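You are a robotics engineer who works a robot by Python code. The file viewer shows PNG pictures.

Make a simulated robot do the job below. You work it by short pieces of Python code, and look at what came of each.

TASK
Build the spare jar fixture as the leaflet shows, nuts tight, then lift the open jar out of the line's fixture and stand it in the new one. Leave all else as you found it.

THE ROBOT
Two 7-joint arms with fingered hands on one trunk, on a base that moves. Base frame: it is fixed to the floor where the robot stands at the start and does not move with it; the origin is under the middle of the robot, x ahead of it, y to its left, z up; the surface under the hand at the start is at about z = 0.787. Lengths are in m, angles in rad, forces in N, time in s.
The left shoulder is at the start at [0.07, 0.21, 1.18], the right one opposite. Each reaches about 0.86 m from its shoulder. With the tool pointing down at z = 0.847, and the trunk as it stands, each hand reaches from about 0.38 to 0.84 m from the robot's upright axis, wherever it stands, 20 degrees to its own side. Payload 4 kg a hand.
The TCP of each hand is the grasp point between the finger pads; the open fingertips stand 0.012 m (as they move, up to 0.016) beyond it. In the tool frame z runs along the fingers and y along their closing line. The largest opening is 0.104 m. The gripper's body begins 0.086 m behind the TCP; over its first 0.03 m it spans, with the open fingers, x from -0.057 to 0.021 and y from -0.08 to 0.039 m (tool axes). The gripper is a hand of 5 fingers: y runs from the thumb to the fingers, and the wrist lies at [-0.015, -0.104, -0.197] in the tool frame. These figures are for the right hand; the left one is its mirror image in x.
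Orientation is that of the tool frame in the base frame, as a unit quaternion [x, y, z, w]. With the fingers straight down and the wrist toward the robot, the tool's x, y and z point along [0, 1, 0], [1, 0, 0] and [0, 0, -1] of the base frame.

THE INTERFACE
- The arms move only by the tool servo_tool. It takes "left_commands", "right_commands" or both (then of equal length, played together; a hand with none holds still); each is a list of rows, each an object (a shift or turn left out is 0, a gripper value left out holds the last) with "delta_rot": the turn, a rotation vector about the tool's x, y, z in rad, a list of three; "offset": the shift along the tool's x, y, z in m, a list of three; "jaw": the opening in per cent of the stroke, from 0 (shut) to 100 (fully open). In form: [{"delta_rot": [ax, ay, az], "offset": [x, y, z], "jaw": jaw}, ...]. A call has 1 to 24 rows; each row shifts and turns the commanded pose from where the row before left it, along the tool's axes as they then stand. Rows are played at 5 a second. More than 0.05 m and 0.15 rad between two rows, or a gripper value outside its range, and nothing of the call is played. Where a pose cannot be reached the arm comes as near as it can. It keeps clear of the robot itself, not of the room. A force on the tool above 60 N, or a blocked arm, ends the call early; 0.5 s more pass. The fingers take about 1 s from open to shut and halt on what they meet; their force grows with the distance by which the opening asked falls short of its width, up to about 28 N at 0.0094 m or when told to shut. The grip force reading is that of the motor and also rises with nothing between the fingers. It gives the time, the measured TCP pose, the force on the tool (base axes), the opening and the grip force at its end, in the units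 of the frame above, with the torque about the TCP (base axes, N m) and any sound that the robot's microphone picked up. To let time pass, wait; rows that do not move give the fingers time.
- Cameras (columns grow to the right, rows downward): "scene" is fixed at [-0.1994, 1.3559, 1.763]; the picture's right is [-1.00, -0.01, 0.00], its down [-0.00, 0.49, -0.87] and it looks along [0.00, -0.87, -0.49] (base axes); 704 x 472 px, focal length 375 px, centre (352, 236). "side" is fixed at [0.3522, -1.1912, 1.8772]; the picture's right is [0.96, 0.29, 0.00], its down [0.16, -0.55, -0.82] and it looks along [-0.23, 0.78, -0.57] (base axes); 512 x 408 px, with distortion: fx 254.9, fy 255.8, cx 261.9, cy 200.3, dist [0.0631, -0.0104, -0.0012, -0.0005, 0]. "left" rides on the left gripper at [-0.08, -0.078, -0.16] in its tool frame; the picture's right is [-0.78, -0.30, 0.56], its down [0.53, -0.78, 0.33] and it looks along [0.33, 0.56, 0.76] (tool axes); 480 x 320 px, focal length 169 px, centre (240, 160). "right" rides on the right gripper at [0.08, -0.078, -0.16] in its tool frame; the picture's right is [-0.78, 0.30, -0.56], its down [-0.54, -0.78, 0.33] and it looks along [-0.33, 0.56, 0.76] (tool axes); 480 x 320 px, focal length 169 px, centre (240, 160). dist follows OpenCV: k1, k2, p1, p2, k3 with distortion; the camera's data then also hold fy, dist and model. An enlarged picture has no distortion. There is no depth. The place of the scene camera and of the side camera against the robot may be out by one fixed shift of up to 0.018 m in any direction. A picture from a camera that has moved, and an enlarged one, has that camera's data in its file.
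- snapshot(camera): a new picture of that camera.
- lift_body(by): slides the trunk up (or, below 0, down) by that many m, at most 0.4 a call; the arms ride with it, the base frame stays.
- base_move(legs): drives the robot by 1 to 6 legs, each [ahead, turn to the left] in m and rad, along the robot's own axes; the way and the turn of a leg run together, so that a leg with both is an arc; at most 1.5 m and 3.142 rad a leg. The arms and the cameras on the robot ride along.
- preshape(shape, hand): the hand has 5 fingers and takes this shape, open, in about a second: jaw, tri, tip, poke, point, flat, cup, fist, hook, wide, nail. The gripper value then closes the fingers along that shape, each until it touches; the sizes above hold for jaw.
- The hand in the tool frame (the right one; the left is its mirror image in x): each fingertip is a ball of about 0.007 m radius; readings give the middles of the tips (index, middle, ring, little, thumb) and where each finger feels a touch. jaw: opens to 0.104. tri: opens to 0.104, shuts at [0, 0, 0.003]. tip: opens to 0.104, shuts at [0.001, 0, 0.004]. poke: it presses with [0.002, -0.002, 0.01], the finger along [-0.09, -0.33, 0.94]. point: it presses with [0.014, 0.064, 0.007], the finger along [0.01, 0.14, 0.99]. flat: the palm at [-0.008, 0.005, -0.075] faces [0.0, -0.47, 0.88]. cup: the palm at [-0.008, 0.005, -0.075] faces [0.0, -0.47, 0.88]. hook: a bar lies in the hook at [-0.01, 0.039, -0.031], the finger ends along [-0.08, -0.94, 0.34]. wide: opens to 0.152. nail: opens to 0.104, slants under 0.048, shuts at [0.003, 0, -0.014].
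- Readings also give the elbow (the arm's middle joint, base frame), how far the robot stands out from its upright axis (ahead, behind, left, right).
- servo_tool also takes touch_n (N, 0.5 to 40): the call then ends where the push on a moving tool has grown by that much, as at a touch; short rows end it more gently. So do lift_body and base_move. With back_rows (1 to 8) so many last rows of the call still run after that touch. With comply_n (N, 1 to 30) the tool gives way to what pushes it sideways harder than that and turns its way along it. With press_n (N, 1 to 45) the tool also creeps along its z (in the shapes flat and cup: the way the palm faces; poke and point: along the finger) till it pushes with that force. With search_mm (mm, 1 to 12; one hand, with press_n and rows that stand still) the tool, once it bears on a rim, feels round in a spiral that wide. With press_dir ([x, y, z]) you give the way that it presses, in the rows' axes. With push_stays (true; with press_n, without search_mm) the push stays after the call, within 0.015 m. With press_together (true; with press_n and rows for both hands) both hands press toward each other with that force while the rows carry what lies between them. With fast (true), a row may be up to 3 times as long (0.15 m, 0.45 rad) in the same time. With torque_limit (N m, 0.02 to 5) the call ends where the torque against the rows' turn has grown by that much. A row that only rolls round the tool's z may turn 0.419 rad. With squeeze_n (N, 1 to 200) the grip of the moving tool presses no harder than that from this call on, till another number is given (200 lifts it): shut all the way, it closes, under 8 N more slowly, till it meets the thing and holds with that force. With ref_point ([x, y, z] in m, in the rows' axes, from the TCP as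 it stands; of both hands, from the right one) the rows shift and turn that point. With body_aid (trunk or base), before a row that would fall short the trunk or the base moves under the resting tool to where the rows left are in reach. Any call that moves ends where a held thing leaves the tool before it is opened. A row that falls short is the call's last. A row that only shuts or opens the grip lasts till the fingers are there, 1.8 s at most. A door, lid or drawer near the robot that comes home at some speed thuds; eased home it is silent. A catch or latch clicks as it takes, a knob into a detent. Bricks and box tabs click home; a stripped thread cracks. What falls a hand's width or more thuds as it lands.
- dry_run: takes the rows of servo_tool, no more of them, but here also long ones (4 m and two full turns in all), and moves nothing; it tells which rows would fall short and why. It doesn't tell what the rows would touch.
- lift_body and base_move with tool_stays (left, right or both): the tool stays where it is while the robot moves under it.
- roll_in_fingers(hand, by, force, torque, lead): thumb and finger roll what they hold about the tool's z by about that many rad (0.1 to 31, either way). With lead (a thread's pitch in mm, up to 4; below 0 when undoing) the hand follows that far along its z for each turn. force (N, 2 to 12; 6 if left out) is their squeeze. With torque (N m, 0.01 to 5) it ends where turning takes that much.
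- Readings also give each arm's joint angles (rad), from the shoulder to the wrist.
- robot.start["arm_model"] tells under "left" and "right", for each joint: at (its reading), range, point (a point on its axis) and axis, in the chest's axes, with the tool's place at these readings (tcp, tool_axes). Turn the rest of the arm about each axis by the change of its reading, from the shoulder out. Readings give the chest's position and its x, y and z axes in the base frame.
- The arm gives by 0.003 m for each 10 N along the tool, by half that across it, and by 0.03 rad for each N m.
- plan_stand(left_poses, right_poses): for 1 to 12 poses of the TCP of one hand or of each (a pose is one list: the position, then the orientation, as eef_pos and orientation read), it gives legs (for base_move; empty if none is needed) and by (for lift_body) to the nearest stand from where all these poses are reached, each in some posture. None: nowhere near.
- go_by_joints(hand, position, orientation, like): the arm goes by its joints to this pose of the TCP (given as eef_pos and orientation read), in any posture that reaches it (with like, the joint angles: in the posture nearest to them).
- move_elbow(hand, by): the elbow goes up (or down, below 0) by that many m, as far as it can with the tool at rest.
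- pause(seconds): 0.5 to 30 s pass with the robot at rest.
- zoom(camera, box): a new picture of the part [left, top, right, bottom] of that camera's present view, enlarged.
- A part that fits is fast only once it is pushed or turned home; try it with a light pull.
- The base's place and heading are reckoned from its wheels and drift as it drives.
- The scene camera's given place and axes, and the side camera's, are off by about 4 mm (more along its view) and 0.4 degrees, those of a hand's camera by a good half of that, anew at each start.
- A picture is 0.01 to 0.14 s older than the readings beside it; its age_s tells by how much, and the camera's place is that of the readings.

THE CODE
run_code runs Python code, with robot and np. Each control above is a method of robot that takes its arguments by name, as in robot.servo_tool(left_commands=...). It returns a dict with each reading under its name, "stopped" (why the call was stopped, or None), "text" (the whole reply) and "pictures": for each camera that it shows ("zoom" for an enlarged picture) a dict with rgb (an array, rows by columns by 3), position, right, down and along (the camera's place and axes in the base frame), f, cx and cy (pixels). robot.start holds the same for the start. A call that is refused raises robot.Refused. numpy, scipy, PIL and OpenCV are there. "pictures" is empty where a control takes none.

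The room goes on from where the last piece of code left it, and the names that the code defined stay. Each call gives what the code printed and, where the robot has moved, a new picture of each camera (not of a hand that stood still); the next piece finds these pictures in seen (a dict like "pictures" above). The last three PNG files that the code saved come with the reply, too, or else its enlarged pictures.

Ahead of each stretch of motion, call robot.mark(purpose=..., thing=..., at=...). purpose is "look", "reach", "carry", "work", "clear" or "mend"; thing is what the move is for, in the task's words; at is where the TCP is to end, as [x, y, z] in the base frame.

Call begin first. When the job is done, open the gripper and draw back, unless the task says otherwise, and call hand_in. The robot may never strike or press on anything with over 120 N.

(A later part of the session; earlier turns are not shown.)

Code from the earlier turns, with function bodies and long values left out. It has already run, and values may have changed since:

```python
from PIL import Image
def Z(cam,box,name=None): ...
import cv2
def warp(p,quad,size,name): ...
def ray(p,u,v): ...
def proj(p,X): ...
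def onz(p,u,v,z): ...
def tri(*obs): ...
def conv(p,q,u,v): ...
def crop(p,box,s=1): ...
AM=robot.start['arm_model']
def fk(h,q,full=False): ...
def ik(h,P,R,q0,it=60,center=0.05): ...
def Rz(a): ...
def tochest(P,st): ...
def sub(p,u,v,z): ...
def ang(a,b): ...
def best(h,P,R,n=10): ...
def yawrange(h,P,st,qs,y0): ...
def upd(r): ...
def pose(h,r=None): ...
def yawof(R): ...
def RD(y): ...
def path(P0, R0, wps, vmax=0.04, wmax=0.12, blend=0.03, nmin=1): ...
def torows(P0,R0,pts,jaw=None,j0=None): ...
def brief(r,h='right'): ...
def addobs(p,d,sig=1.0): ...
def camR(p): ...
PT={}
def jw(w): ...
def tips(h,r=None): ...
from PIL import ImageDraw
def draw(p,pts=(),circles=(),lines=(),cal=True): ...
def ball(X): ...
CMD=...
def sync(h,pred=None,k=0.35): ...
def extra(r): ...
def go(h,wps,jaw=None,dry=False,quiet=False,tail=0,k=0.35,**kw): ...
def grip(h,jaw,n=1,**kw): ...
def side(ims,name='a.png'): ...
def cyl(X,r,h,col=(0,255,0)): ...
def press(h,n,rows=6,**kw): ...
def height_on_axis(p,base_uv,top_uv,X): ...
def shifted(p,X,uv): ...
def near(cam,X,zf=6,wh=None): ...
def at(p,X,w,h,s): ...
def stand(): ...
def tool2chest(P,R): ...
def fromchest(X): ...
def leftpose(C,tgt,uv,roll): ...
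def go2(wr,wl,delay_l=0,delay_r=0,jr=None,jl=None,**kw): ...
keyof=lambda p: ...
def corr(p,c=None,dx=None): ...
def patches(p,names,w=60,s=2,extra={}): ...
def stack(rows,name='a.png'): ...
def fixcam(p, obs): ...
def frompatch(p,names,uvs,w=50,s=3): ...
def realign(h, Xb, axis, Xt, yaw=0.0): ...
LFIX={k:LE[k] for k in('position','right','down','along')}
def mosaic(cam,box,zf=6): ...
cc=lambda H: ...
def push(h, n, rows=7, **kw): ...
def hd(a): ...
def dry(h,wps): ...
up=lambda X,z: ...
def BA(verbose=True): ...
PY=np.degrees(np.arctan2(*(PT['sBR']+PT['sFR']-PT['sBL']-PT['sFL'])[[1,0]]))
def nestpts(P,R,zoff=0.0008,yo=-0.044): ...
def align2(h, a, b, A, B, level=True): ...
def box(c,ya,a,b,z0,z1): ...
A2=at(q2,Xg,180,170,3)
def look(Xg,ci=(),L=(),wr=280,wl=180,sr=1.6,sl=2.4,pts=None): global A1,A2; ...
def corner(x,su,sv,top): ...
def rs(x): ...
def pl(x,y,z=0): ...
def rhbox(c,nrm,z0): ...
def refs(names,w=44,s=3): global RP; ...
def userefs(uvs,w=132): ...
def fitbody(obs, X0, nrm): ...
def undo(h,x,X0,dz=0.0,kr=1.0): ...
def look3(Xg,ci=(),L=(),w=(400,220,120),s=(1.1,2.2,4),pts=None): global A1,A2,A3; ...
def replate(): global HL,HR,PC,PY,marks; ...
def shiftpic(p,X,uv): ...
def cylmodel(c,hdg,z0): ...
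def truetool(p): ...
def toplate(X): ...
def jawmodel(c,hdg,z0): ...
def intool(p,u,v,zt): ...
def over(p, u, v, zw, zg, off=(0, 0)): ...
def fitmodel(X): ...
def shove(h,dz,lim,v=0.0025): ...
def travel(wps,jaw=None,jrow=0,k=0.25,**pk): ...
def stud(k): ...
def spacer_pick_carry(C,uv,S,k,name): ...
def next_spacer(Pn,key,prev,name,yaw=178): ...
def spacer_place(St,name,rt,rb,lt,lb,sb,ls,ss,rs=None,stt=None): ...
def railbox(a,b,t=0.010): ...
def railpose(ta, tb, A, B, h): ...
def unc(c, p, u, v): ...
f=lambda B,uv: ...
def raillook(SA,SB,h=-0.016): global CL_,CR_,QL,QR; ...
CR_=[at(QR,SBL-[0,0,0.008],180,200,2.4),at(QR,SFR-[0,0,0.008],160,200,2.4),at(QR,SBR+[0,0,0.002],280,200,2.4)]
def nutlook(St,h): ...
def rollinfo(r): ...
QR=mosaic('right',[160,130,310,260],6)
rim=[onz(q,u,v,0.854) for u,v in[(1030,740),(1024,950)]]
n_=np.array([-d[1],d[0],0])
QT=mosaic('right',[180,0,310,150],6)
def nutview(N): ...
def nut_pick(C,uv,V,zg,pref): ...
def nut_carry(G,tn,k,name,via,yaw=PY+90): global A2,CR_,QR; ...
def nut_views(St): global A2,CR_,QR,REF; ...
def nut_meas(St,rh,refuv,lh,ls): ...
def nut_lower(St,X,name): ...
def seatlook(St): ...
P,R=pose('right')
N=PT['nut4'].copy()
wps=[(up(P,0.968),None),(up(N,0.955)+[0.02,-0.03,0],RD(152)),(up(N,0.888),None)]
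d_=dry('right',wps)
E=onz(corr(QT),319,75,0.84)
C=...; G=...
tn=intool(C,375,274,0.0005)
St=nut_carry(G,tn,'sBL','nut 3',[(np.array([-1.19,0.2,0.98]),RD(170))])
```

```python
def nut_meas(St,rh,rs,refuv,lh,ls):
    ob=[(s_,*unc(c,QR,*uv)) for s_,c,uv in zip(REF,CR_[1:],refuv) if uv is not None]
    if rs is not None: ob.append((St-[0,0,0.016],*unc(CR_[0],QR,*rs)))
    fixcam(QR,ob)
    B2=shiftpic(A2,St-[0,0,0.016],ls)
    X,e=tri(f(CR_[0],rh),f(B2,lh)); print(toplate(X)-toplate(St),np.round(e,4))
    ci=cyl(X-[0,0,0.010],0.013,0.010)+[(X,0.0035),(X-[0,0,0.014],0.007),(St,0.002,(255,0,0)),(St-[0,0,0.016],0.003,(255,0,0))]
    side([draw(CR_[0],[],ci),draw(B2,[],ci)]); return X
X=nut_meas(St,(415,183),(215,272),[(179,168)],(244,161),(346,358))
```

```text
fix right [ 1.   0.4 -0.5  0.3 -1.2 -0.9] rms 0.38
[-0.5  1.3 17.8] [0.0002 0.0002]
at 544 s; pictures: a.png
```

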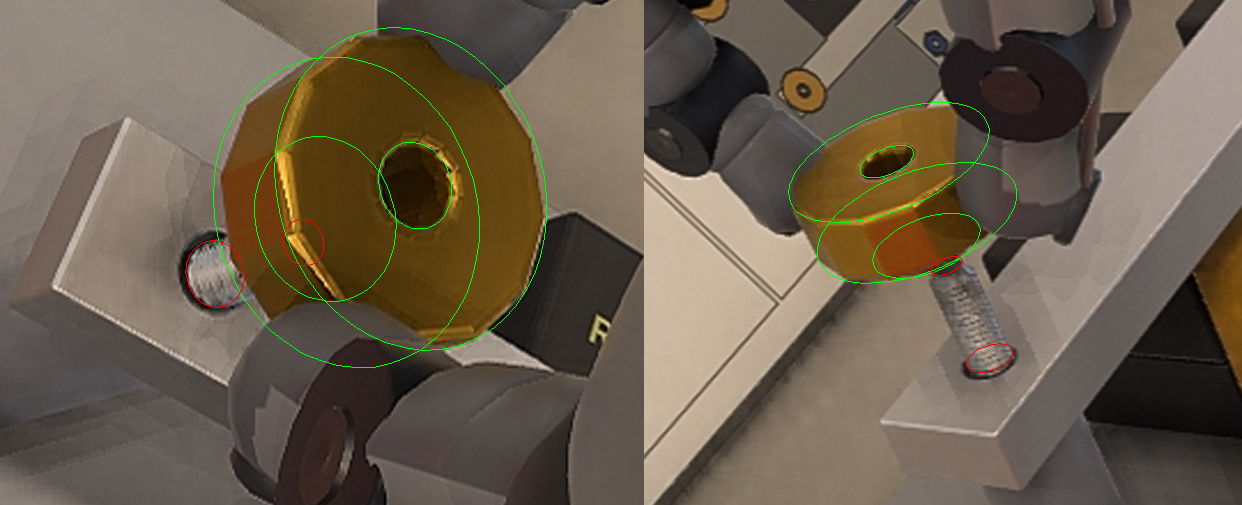

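```python
Pn,Rn=nut_lower(St,X,'nut 3')
Pl,Rl=pose('left'); print('left cam',np.round(LFIX['position'],3),'left wrist',np.round(Pl+Rl@[0.015,-0.104,-0.197],3),'left body',np.round(Pl+Rl@[0.018,-0.02,-0.1],3))
for yw in (186,150,130,110,95):
    R_=RD(yw); print(yw,'wrist',np.round(Pn+R_@[-0.015,-0.104,-0.197]-[0,0,0.017],3),'cam',np.round(Pn+R_@[0.08,-0.078,-0.16]-[0,0,0.017],3))
```

```text
nut top below TCP -0.8
t=545.8 right P=[-1.1404 -0.1067  0.9274] yaw=185.84 tilt=0.23 F=[-2.1, -0.1, -0.5] M=[-0.01, 0.02, 0.01] w=0.0219 g=8.4 stop=stopped in row 9 (right hand): the force on the tool changed by as much as was asked; the commanded pose now lies on the row's line, as far along as the tool got
   err mm [1.5 0.8 3.9] rot [0.33 0.17 0.08] ['right_touch: [[0.0005, 0.014, 0.0041], -, -, -, [-0.0002, -0.0101, 0.0021]]', "stopped in row 9 (right hand): the force on the tool changed by as much as was asked; the commanded pose now lies on the row's line, as far along as the tool got"]
depth 0.011581281793939135
offsets 480 1000
left cam [-0.923 -0.297  1.105] left wrist [-0.947 -0.4    1.106] left body [-1.047 -0.325  1.075]
186 wrist [-1.04  -0.082  1.121] cam [-1.056 -0.179  1.084]
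150 wrist [-1.044 -0.146  1.121] cam [-1.114 -0.216  1.084]
130 wrist [-1.064 -0.177  1.121] cam [-1.153 -0.219  1.084]
110 wrist [-1.092 -0.2    1.121] cam [-1.19  -0.208  1.084]
95 wrist [-1.118 -0.21   1.121] cam [-1.215 -0.192  1.084]
at 546 s; pictures: scene, right, side, a.png
```

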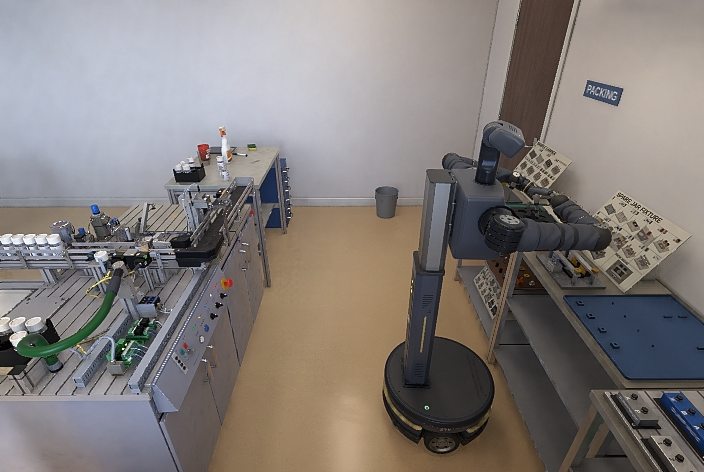

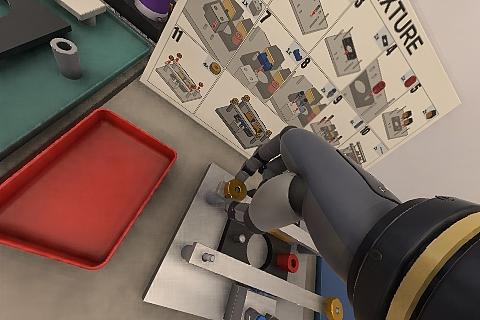

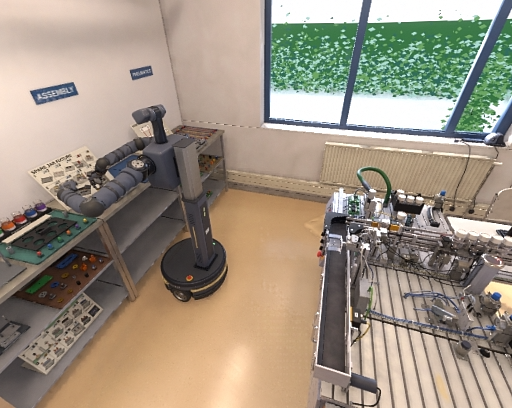

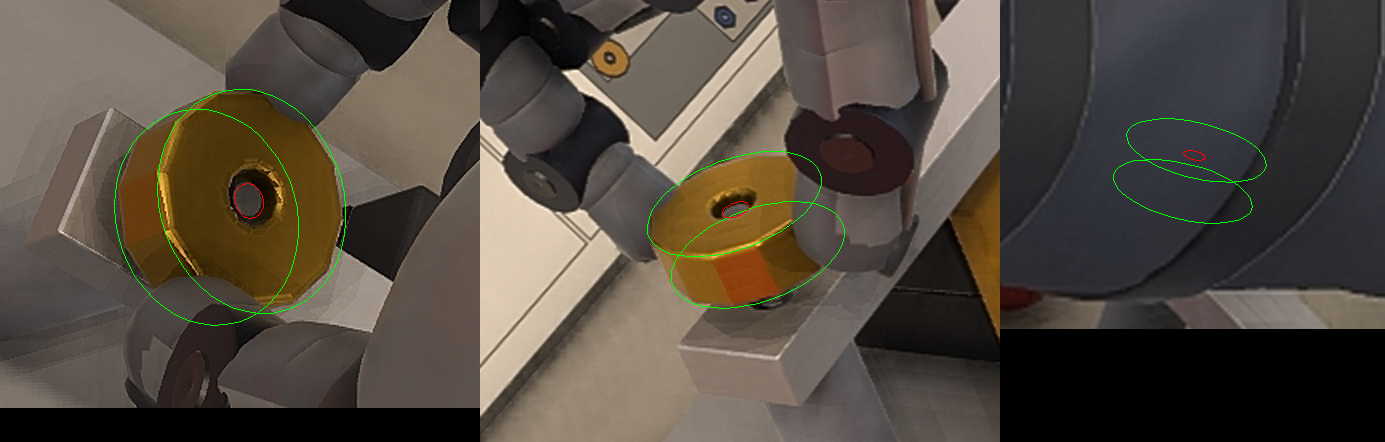

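```python
print({k:robot.start[k] for k in robot.start if k.startswith(('left_eef','left_ori','left_joint','left_elbow','right_eef','right_ori','right_joint'))})
print(AM['left']['range'])
Pl,Rl=pose('left'); CMD['left']=(Pl,Rl); ql=np.array([1.99,1.726,-2.182,2.047,2.519,-0.401,-1.038])
for dP,dy in [((0.07,-0.05,0.14),0),((0.03,-0.07,0.14),0),((0.0,-0.08,0.14),0),((0.03,-0.07,0.14),10),((0.03,-0.07,0.14),20)]:
    Rt=Rz(np.radians(dy))@Rl; qq,e,m=ik('left',Pl+dP,Rt,ql); print(dP,dy,np.round(qq,2),round(e,4),round(m,2))
dry('left',[(Pl+[0.03,-0.07,0.14],None)])
```

```text
{'left_eef_pos': [0.4506, 0.2113, 1.1311], 'left_orientation': [0.707, 0.707, 0.0, 0.001], 'left_joint angles': [1.382, 0.965, -0.766, 2.246, 1.26, -1.887, 1.045], 'left_elbow': [0.2665, 0.4755, 1.1556], 'right_eef_pos': [0.5456, -0.204, 1.0693], 'right_orientation': [0.707, 0.707, 0.001, -0.001], 'right_joint angles': [1.299, 0.784, -0.937, 1.993, -2.161, 1.717, -2.183]}
[[-1.15192, 2.96706], [-0.40143, 2.56563], [-2.56563, 2.56563], [0.03491, 2.51327], [-2.86234, 2.86234], [-2.00713, 2.00713], [-3.00197, 3.00197]]
(0.07, -0.05, 0.14) 0 [ 2.84 -0.38  0.5   0.36  2.81 -0.66 -0.28] 1.5671 0.02
(0.03, -0.07, 0.14) 0 [ 2.95 -0.33  0.6   0.05  2.84 -0.81 -0.4 ] 1.6361 0.02
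(0.0, -0.08, 0.14) 0 [ 2.95 -0.33  0.6   0.05  2.84 -0.79 -0.37] 1.6695 0.02
(0.03, -0.07, 0.14) 10 [ 2.95 -0.34  0.51  0.05  2.84 -0.78 -0.25] 1.6124 0.02
(0.03, -0.07, 0.14) 20 [ 2.85 -0.38  0.62  0.35  2.81 -0.54 -0.28] 1.6313 0.02
every row is in reach
left fingertips at the last pose, as now bent (base frame): [[-1.098, -0.299, 1.178], [-1.109, -0.311, 1.176], [-1.119, -0.326, 1.177], [-1.118, -0.347, 1.189], [-1.018, -0.354, 1.111]]
at 546 s; pictures: scene, side
```

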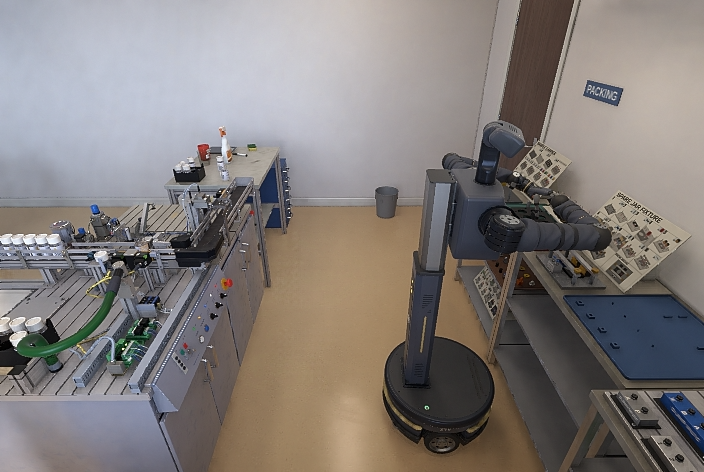

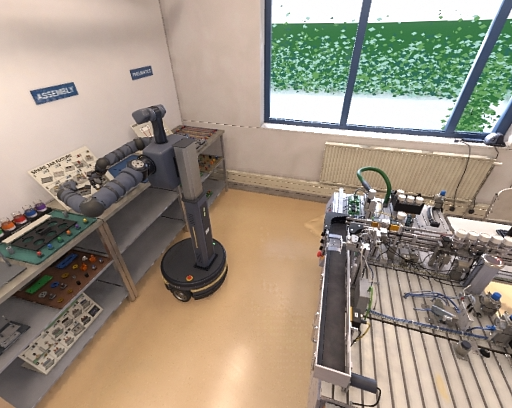

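```python
robot.mark(purpose='clear',thing='left hand, room for the wrist',at=(Pl+[0.035,-0.07,0.14]).tolist())
r=go('left',[(Pl+[0.035,-0.07,0.14],None)],k=1.0); LFIX={}; print(r['left_joint angles'],r['left_elbow'],r['stands out'])
robot.mark(purpose='work',thing='nut 3',at=up(Pn,0.9235).tolist())
r=upd(robot.roll_in_fingers(hand='right',by=26,force=8,lead=1.0)); rollinfo(r); brief(r)
Ra,La=seatlook(St)
```

```text
t=547.4 left P=[-1.0544 -0.3304  1.1469] yaw=148.80 tilt=35.62 F=[0.0, 0.1, 0.2] M=[-0.01, 0.0, 0.02] w=0.1041 g=0.0 stop=None
   err mm [ 0.  -1.3 -0.4] rot [-0.  0. -0.] ['right_touch: [[-0.0005, 0.0145, 0.0043], -, -, -, [0.0, -0.0109, 0.0024]]']
[1.991, 1.834, -1.679, 1.936, 2.375, -0.876, -0.656] [-0.6149, -0.4686, 1.1504] [0.563, 0.27, 0.613, 0.308]
time: 633.3
right_eef_pos: [-1.1395, -0.1037, 0.9211]
right_ft_force: [0.6, -0.1, -0.5]
right_mean force: [0.5, 1.23, -0.13]
right_moment: [0.02, -0.01, -0.01]
right_gripper_width: 0.0319
right_grip_force: 0.1
right_fingertips: [[0.0006, 0.0218, 0.0045], [-0.008, -0.004, -0.0512], [-0.0251, -0.0062, -0.0593], [-0.0349, -0.0076, -0.0635], [-0.0009, -0.0226, 0.0035]]
fingers rolled: 24.871
strokes: 30
stopped: None
t=633.3 right P=[-1.1395 -0.1037  0.9211] yaw=165.46 tilt=0.73 F=[0.6, -0.1, -0.5] M=[0.02, -0.01, -0.01] w=0.0319 g=0.1 stop=None
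at 633 s; pictures: scene, right, left, side, a.png
```

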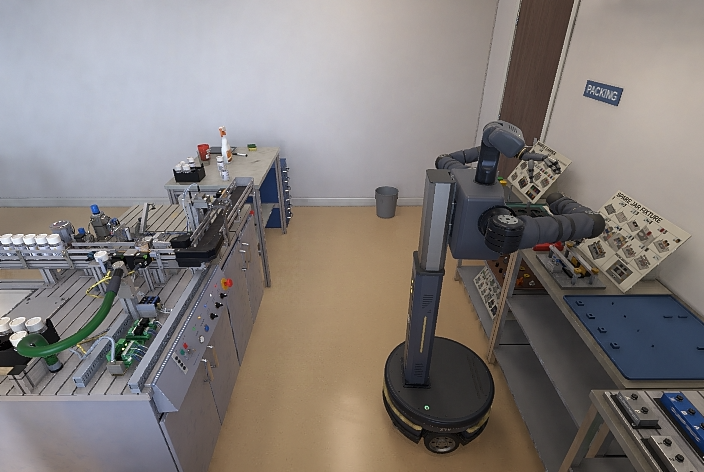

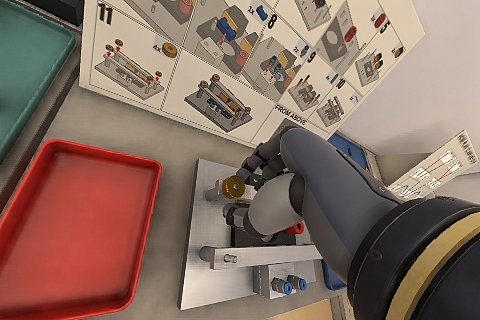

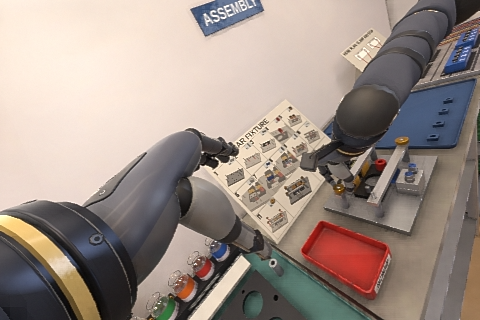

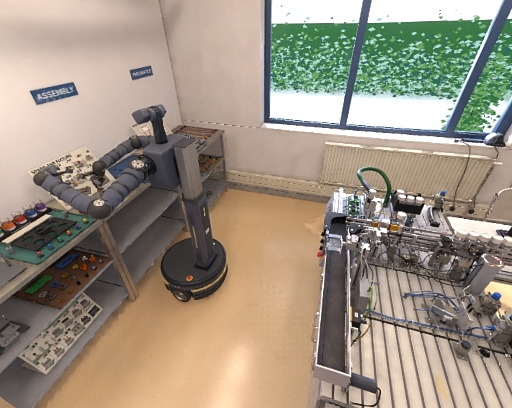

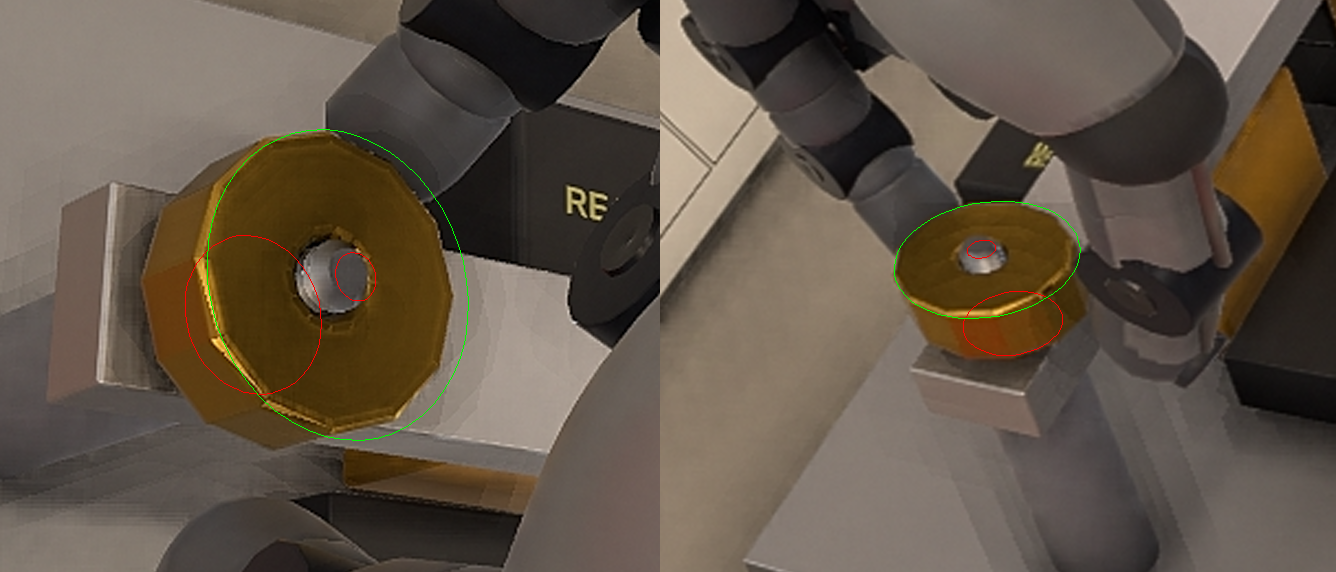

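```python
def rect(p,St,zoff=-0.002,half=0.02,n=360):
    q=corr(p); g=np.linspace(-half,half,n); ex=np.array([np.cos(np.radians(PY)),np.sin(np.radians(PY)),0]); ey=np.array([-ex[1],ex[0],0])
    Xg=St+[0,0,zoff]+g[None,:,None]*ex-g[:,None,None]*ey
    uv=(proj(q,Xg.reshape(-1,3))-.5).reshape(n,n,2).astype(np.float32)
    return Image.fromarray(cv2.remap(p['rgb'],uv[...,0],uv[...,1],cv2.INTER_CUBIC))
import cv2
def nutpics(St): return rect(near('right',St),St),rect(near('left',St),St)
c0=intool(Ra,336,276,pose('right')[0][2]-0.9237); print(np.round(c0*1000,1))
P,R=pose('right'); CMD['right']=(P,R); Xc=P+R@c0; yw=165.5; Rg=RD(yw); G=up(Xc-Rg@np.array([0,0.0003,0]),0.9228)
r=go('right',[(G,Rg)],k=0)
r=grip('right',0,squeeze_n=200)
log=[nutpics(St)]
rows=[{'delta_rot':[0,0,0.05]}]*6
r=upd(robot.servo_tool(right_commands=rows,torque_limit=0.3)); brief(r); print(extra(r))
log.append(nutpics(St))
side([l[0] for l in log]+[l[1] for l in log])
```

```text
[ 3.5  2.6 -2.6]
t=634.0 right P=[-1.1422 -0.1065  0.9236] yaw=165.62 tilt=0.36 F=[0.3, 0.5, 0.6] M=[0.01, -0.02, 0.03] w=0.0319 g=0.1 stop=None
   err mm [0.4 0.  0.8] rot [ 0.3  -0.2   0.12] []
t=635.3 right P=[-1.1421 -0.1063  0.924 ] yaw=165.62 tilt=0.26 F=[-1.6, -0.5, 0.2] M=[0.04, 0.01, 0.09] w=0.0198 g=28.1 stop=None
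    [0.0009, 0.0167, 0.0032] [-0.0007, -0.0171, 0.0016] ['left_mean force: [0.04, 0.06, -0.02]', 'right_mean force: [-0.39, -0.18, -0.15]', 'right_touch: [[0.0001, 0.0125, 0.0032], -, -, -, [-0.0015, -0.012, 0.0021]]']
t=637.0 right P=[-1.1422 -0.1084  0.9238] yaw=148.82 tilt=0.23 F=[-1.5, -2.4, 0.6] M=[0.0, 0.04, 0.25] w=0.019 g=27.6 stop=None
['right_touch: [[0.0005, 0.013, 0.0043], -, -, -, [-0.0028, -0.0123, 0.0028]]']
at 637 s; pictures: scene, right, side, a.png
```

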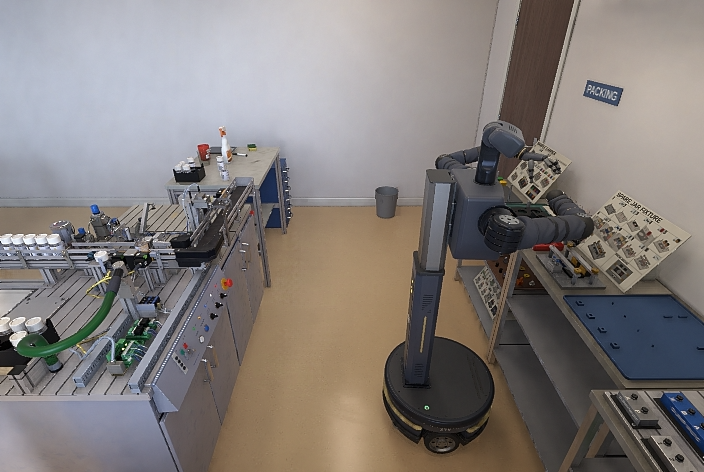

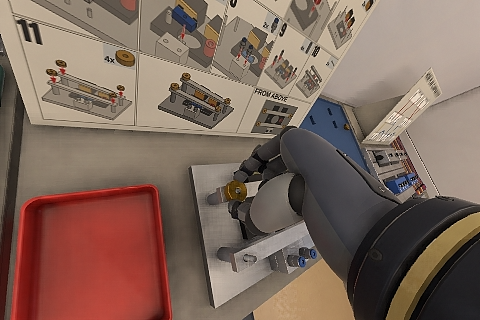

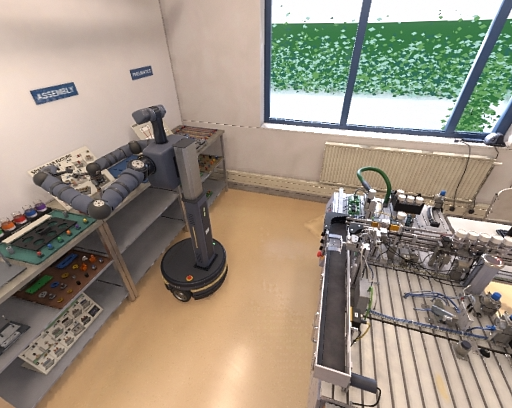

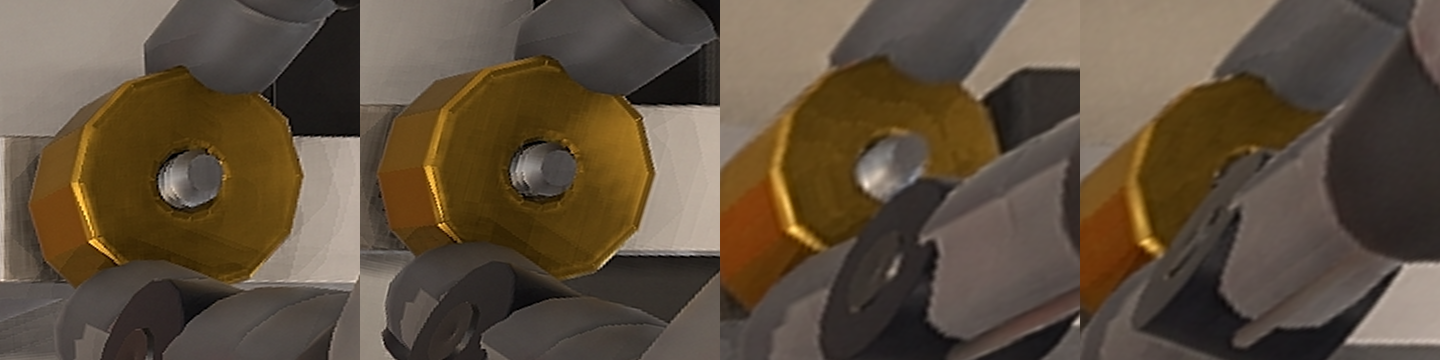

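```python
rows=[{'delta_rot':[0,0,0.05]}]*5
r=upd(robot.servo_tool(right_commands=rows,torque_limit=0.2)); brief(r); print(extra(r))
log.append(nutpics(St))
side([l[0] for l in log]+[log[-1][1]])
```

```text
t=638.3 right P=[-1.1415 -0.1065  0.9236] yaw=144.00 tilt=0.11 F=[-0.9, -0.5, 0.6] M=[0.0, 0.03, 0.31] w=0.0191 g=28.0 stop=None
['right_touch: [[0.0008, 0.0134, 0.0036], -, -, -, [0.0004, -0.0118, 0.0025]]']
at 638 s; pictures: scene, right, side, a.png
```

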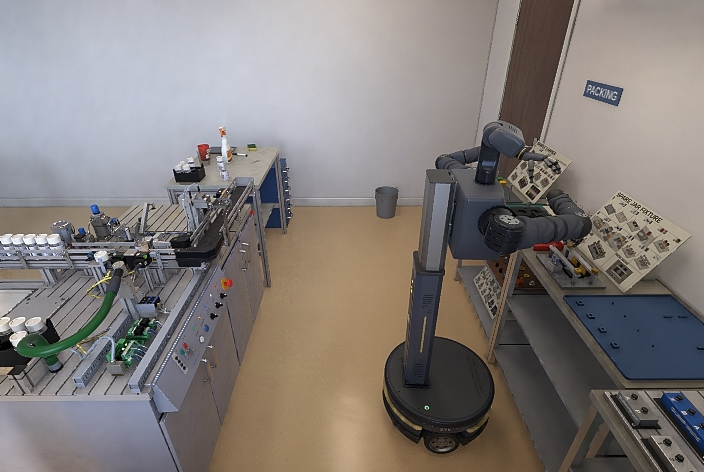

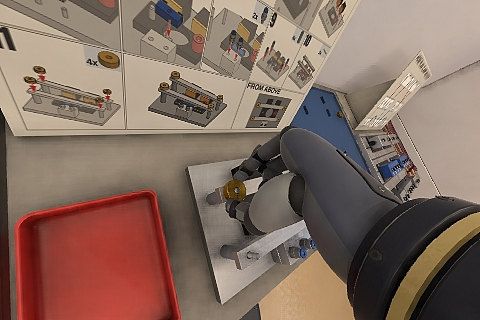

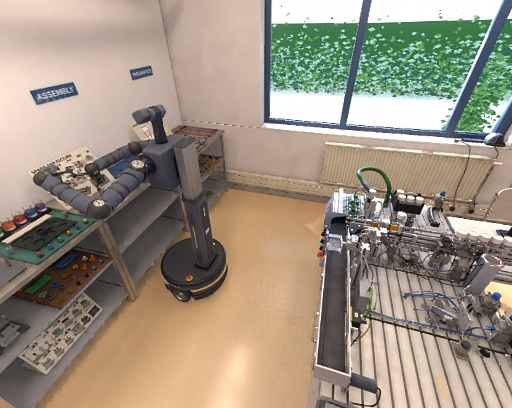

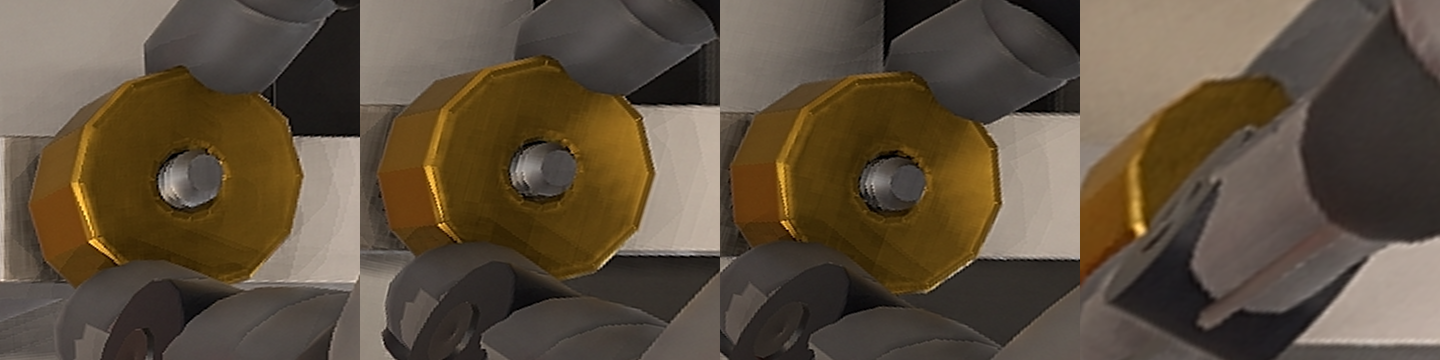

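```python
rollinfo(r); print(r['right_joint angles'],r['right_elbow'])
p=robot.snapshot(camera='right'); print(p['text'][:1200])
```

```text
time: 638.3
right_eef_pos: [-1.1415, -0.1065, 0.9236]
right_ft_force: [-0.9, -0.5, 0.6]
right_moment: [0.0, 0.03, 0.31]
right_gripper_width: 0.0191
right_grip_force: 28.0
right_fingertips: [[0.0019, 0.0167, 0.0041], [-0.0092, -0.0023, -0.0593], [-0.0246, -0.005, -0.0652], [-0.0363, -0.0062, -0.0699], [-0.001, -0.0165, 0.0018]]
right_touch: [[0.0008, 0.0134, 0.0036], -, -, -, [0.0004, -0.0118, 0.0025]]
right joints allow a turn about the tool's z of: [0.0, -1.745]
stopped: None
[1.459, -0.368, -1.632, 1.068, -2.215, 1.827, -1.082] [-1.0019, 0.1493, 1.1469]
taken
at 638 s; pictures: none, as the robot has not moved
```

```python
def angle_sheet(ims,labels):
    out=[]
    for im,t in zip(ims,labels):
        im=im.copy(); d=ImageDraw.Draw(im); d.text((4,4),t,fill=(255,255,0)); out.append(im)
    rowsn=[out[i:i+4] for i in range(0,len(out),4)]; o=Image.new('RGB',(360*4,360*len(rowsn)))
    for j,rw in enumerate(rowsn):
        for i,im in enumerate(rw): o.paste(im,(360*i,360*j))
    o.save('a.png')
r=grip('right',jw(0.032))
P,R=pose('right'); CMD['right']=(P,R); print(r['right_ft_force'])
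Rg=RD(217.5); G=up(St-Rg@np.array([0,0.0003,0]),0.9232)
r=go('right',[(G,Rg)],wmax=0.2,k=0.5)
Ra=at(near('right',St),St-[0,0,0.004],300,260,2.2); draw(Ra,[],[(St-[0,0,0.002],0.013),(St,0.002,(255,0,0))]).save('a.png')
```

```text
t=639.6 right P=[-1.1422 -0.1065  0.9234] yaw=143.49 tilt=0.16 F=[-0.4, 0.1, 0.7] M=[0.0, 0.01, -0.01] w=0.032 g=0.0 stop=None
    [0.0003, 0.0229, 0.004] [0.0005, -0.0242, 0.003] ['left_mean force: [-0.14, 0.31, 0.2]', 'right_mean force: [-0.54, -0.08, 0.61]']
[-0.4, 0.1, 0.7]
t=641.8 right P=[-1.1426 -0.1079  0.9244] yaw=217.64 tilt=0.16 F=[-0.6, 0.3, -0.6] M=[-0.02, 0.03, 0.01] w=0.0308 g=0.0 stop=None
   err mm [-0.6 -0.7  1.2] rot [-0.05  0.15  0.14] []
at 642 s; pictures: scene, right, side, a.png
```

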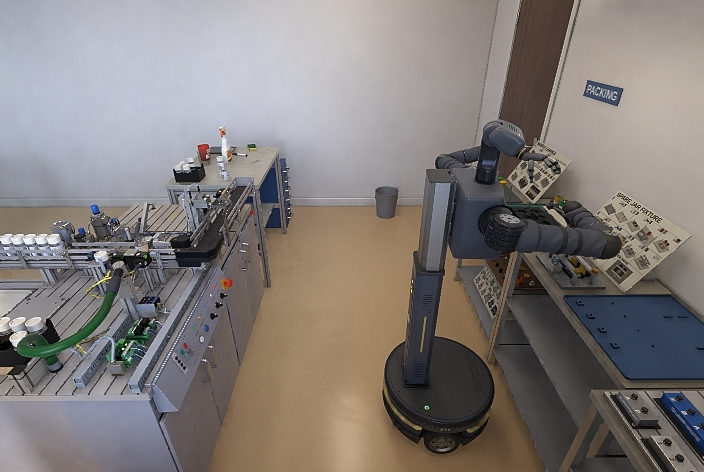

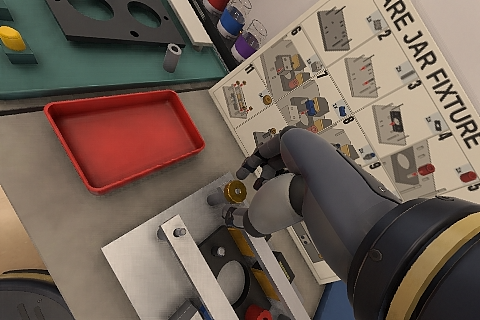

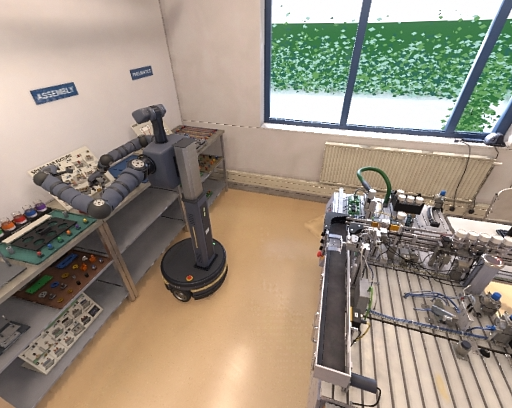

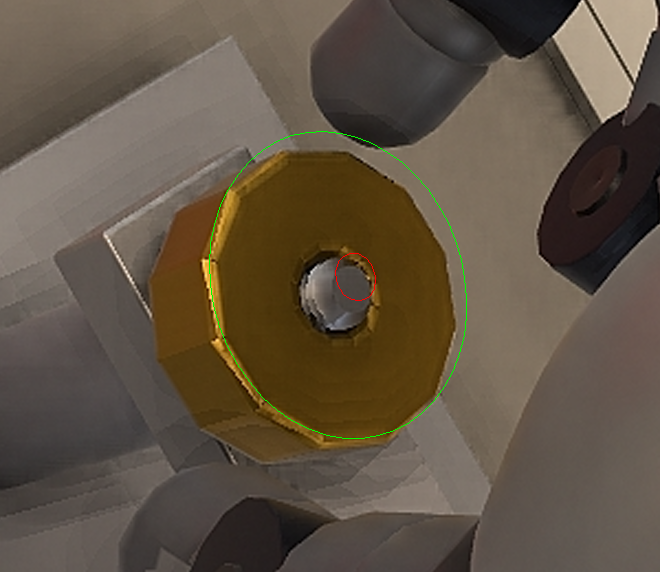

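```python
c0=intool(Ra,353,289,0.9237-0.9257); print(np.round(c0*1000,1))
P,R=CMD['right']; G=up(P+R@(c0-[0,0.0003,0]),0.9232)
if np.linalg.norm((G-P)[:2])>0.0008: r=go('right',[(G,None)],k=0,quiet=True)
r=grip('right',0,squeeze_n=200)
ims=[rect(near('right',St),St)]; lab=['0 M=%.2f'%r['right_moment'][2]]; Mx=0
for i in range(6):
    r=upd(robot.servo_tool(right_commands=[{'delta_rot':[0,0,0.065]}]*3,torque_limit=0.35)); brief(r); print('   ',r['right_touch'] if 'right_touch' in r else '', r['right_fingertips'][0],r['right_fingertips'][4],[e for e in extra(r) if 'touch' not in e])
    M=r['right_moment'][2]; ims.append(rect(near('right',St),St)); R_=pose('right')[1]; lab.append('yaw %.1f M=%.2f'%(np.degrees(np.arctan2(R_[1,1],R_[0,1]))%360,M))
    if M>=0.48 or M<Mx-0.1 or r['stopped'] or np.hypot(*r['right_ft_force'][:2])>10: break
    Mx=max(Mx,M)
angle_sheet(ims,lab)
```

```text
[-1.8 -0.1 -2. ]
t=644.4 right P=[-1.142  -0.1049  0.9242] yaw=217.43 tilt=0.23 F=[0.4, -0.4, -0.5] M=[-0.03, -0.02, 0.01] w=0.0191 g=27.6 stop=None
    [0.0004, 0.0174, 0.0037] [-0.0003, -0.0163, 0.0033] ['left_mean force: [0.1, 0.12, 0.04]', 'right_mean force: [0.08, -0.09, -0.13]', 'right_touch: [[0.0002, 0.0144, 0.0032], -, -, -, [0.0006, -0.0122, 0.0031]]']
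t=645.5 right P=[-1.1427 -0.1066  0.9239] yaw=206.56 tilt=0.00 F=[0.1, -1.9, 0.2] M=[0.0, 0.01, 0.11] w=0.0184 g=27.8 stop=None
    [[0.0005, 0.0127, 0.0052], None, None, None, [-0.0018, -0.0123, 0.0018]] [0.0013, 0.0169, 0.0045] [-0.003, -0.0154, 0.0019] []
t=646.5 right P=[-1.1438 -0.103   0.9226] yaw=195.44 tilt=0.00 F=[-1.7, 2.7, 1.1] M=[-0.02, 0.02, 0.09] w=0.0173 g=28.1 stop=None
    [[0.001, 0.0125, 0.0026], None, None, None, [-0.001, -0.0119, 0.0029]] [0.0014, 0.0158, 0.0031] [-0.0021, -0.0169, 0.0032] []
t=647.5 right P=[-1.1441 -0.0973  0.9239] yaw=183.81 tilt=0.57 F=[0.5, 12.2, 0.4] M=[0.01, 0.0, 0.08] w=0.016 g=28.0 stop=None
    [[0.0025, 0.01, 0.0028], None, None, None, [0.0019, -0.0112, 0.0024]] [0.0011, 0.0143, 0.0032] [-0.0008, -0.0147, 0.002] []
at 648 s; pictures: scene, right, side, a.png
```

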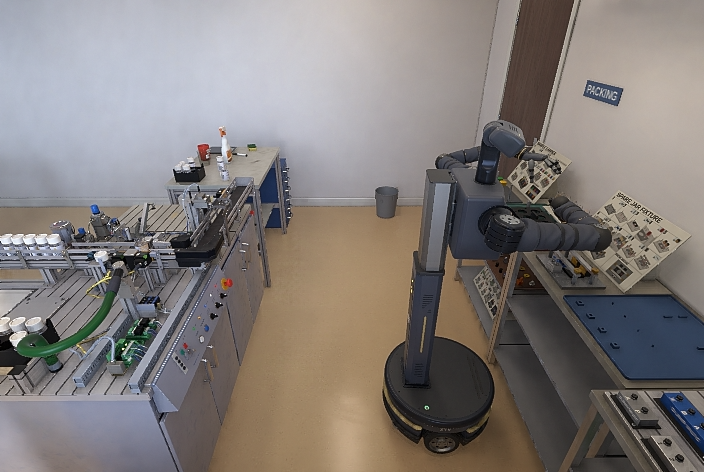

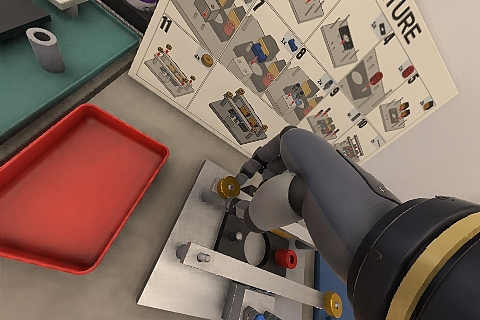

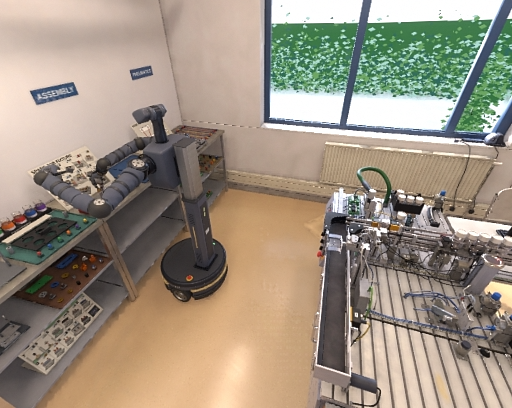

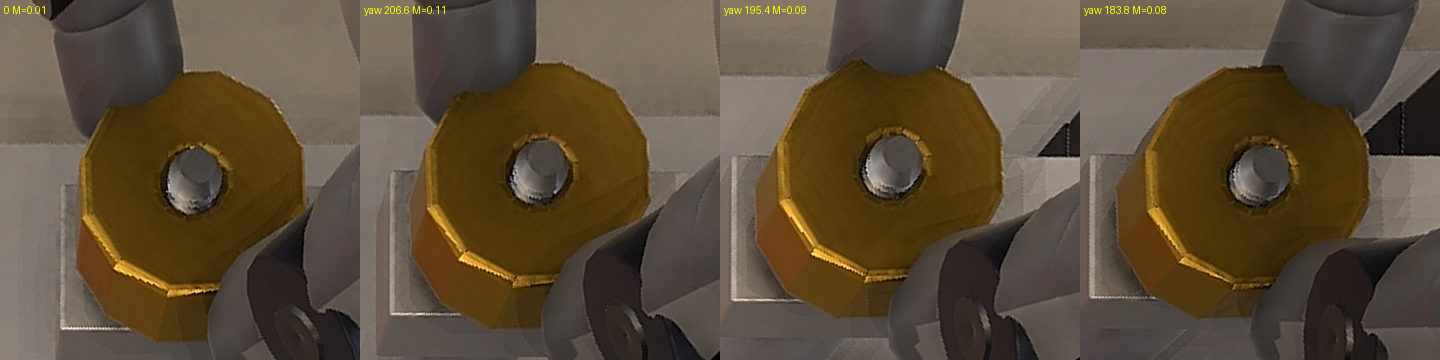

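```python
robot.mark(purpose='clear',thing='nut 3',at=up(St,0.965).tolist())
r=grip('right',jw(0.035))
P,R=pose('right'); CMD['right']=(P,R); N=PT['nut3'].copy()
wps=[(up(P,0.972),None),(np.array([-1.2,0.18,0.975]),RD(175)),(up(N,0.95)+[0.02,-0.03,0],RD(170)),(up(N,0.888),None)]
d_=dry('right',wps)
if 'every row is in reach' in d_['text']:
    robot.mark(purpose='reach',thing='nut 4',at=up(N,0.8585).tolist())
    r=travel(wps,k=0.6,blend=0.018)
    C=nutview(N)
```

```text
t=649.7 right P=[-1.143  -0.1017  0.9229] yaw=183.97 tilt=0.73 F=[-0.1, -1.5, -0.1] M=[0.04, 0.02, -0.01] w=0.0516 g=0.0 stop=None
    [0.0002, 0.0242, 0.0045] [0.0035, -0.0381, 0.0034] ['left_mean force: [-0.04, 0.1, -0.04]', 'right_mean force: [-7.99, 6.96, 0.77]']
every row is in reach
right fingertips at the last pose, as now bent (base frame): [[-1.399, 0.487, 0.878], [-1.37, 0.492, 0.929], [-1.364, 0.507, 0.938], [-1.361, 0.519, 0.944], [-1.349, 0.477, 0.879]]
t=654.3 right P=[-1.376   0.4826  0.8813] yaw=170.43 tilt=0.67 F=[0.0, -1.7, -0.4] M=[0.01, 0.01, 0.01] w=0.0378 g=0.1 stop=None
   err [-1.3 -4.7 -6.7] []
at 654 s; pictures: scene, right, side, a.png
```

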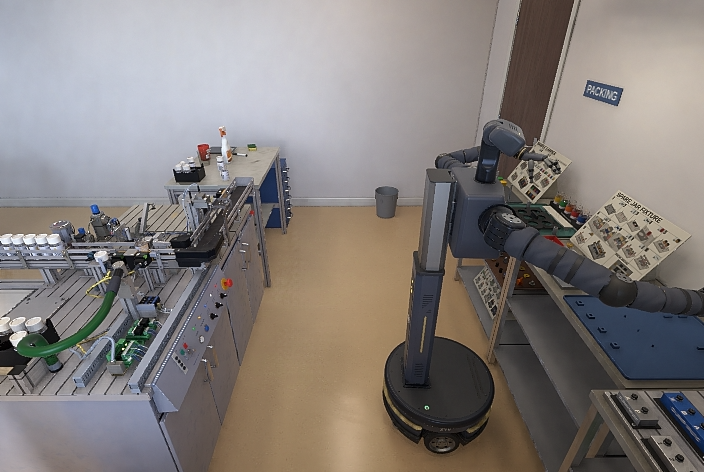

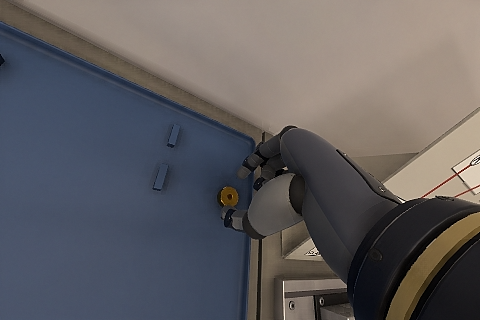

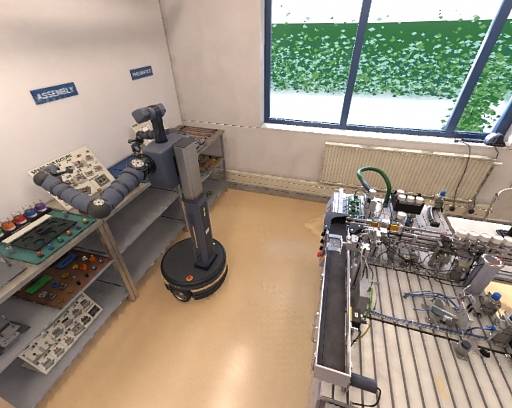

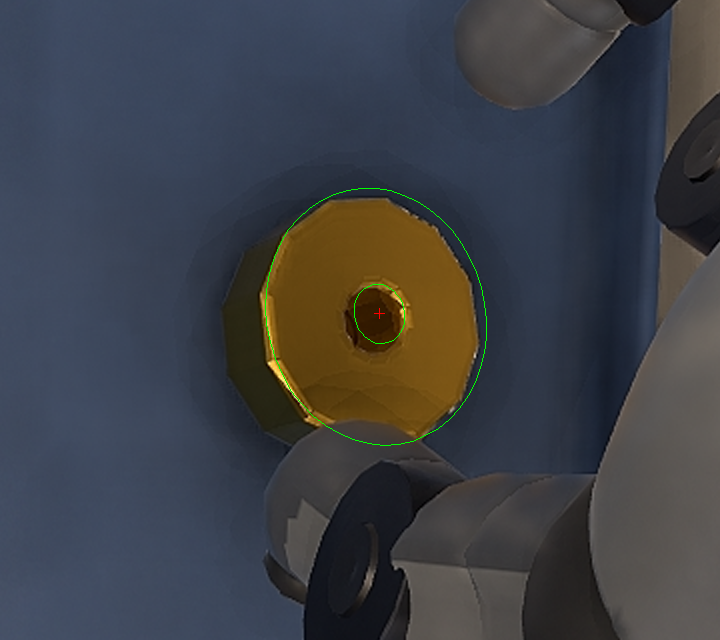

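```python
G,C=nut_pick(C,(376,318),[(332,198),(388,199),(437,227),(470,281),(478,346),(461,402),(418,438),(309,416),(270,363),(262,292),(286,232)],0.8582,172)
```

```text
vertex 14.1 [-5.6 -0.7 23.5]
yaw 171.37951554626687
t=655.7 right P=[-1.3742  0.4874  0.8592] yaw=170.92 tilt=0.16 F=[-0.4, 0.4, -0.8] M=[0.02, 0.04, -0.05] w=0.0378 g=0.1 stop=None
   err mm [ 0.5 -0.4  1. ] rot [-0.16  0.01 -0.46] []
t=657.2 right P=[-1.3745  0.4882  0.858 ] yaw=170.92 tilt=0.16 F=[0.9, 0.2, 0.0] M=[0.05, 0.03, -0.01] w=0.0229 g=8.5 stop=None
    [0.0008, 0.0175, 0.0038] [0.0003, -0.0177, 0.0025] ['left_mean force: [-0.31, -0.09, -0.07]', 'right_mean force: [0.12, 0.02, 0.06]', 'right_touch: [[0.0008, 0.0125, 0.004], -, -, -, [-0.0007, -0.0132, 0.0025]]']
at 657 s; pictures: scene, right, side, a.png
```

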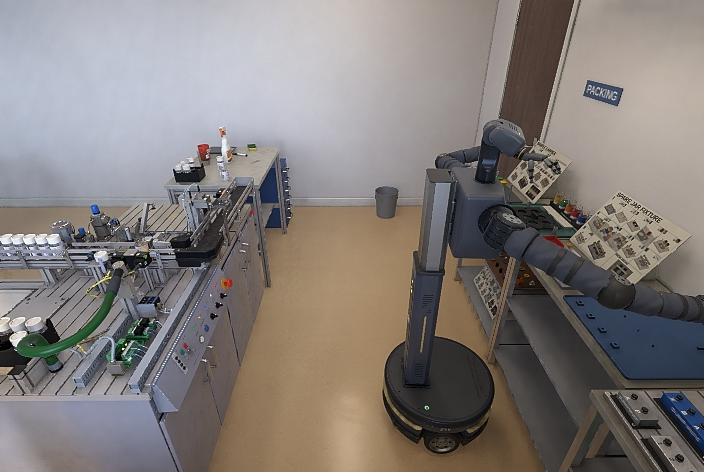

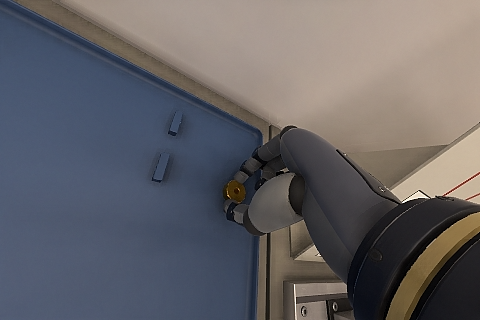

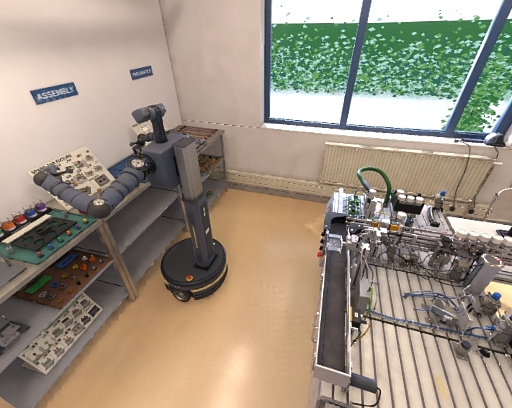

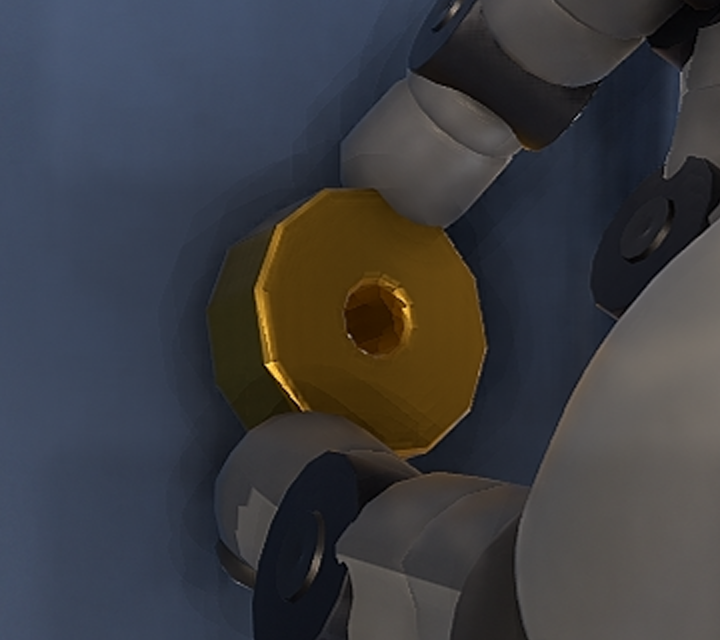

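```python
tn=intool(C,378,317,0.001); print(np.round(tn*1000,1))
St=nut_carry(G,tn,'sFL','nut 4',[(np.array([-1.17,0.22,0.98]),RD(185))],yaw=200)
```

```text
[-0.6 -0.4  1. ]
t=661.9 right P=[-1.0756 -0.102   0.946 ] yaw=199.70 tilt=0.11 F=[0.3, -0.1, -0.5] M=[0.04, -0.01, 0.02] w=0.0226 g=8.7 stop=None
   err mm [-2.7 -0.9  1.3] rot [ 0.09 -0.07 -0.3 ] ['right_touch: [[0.001, 0.0121, 0.004], -, -, -, [0.0006, -0.0132, 0.0018]]']
[array([-98.,  35.])] [644 943]
at 662 s; pictures: scene, right, side, a.png, b.png
```

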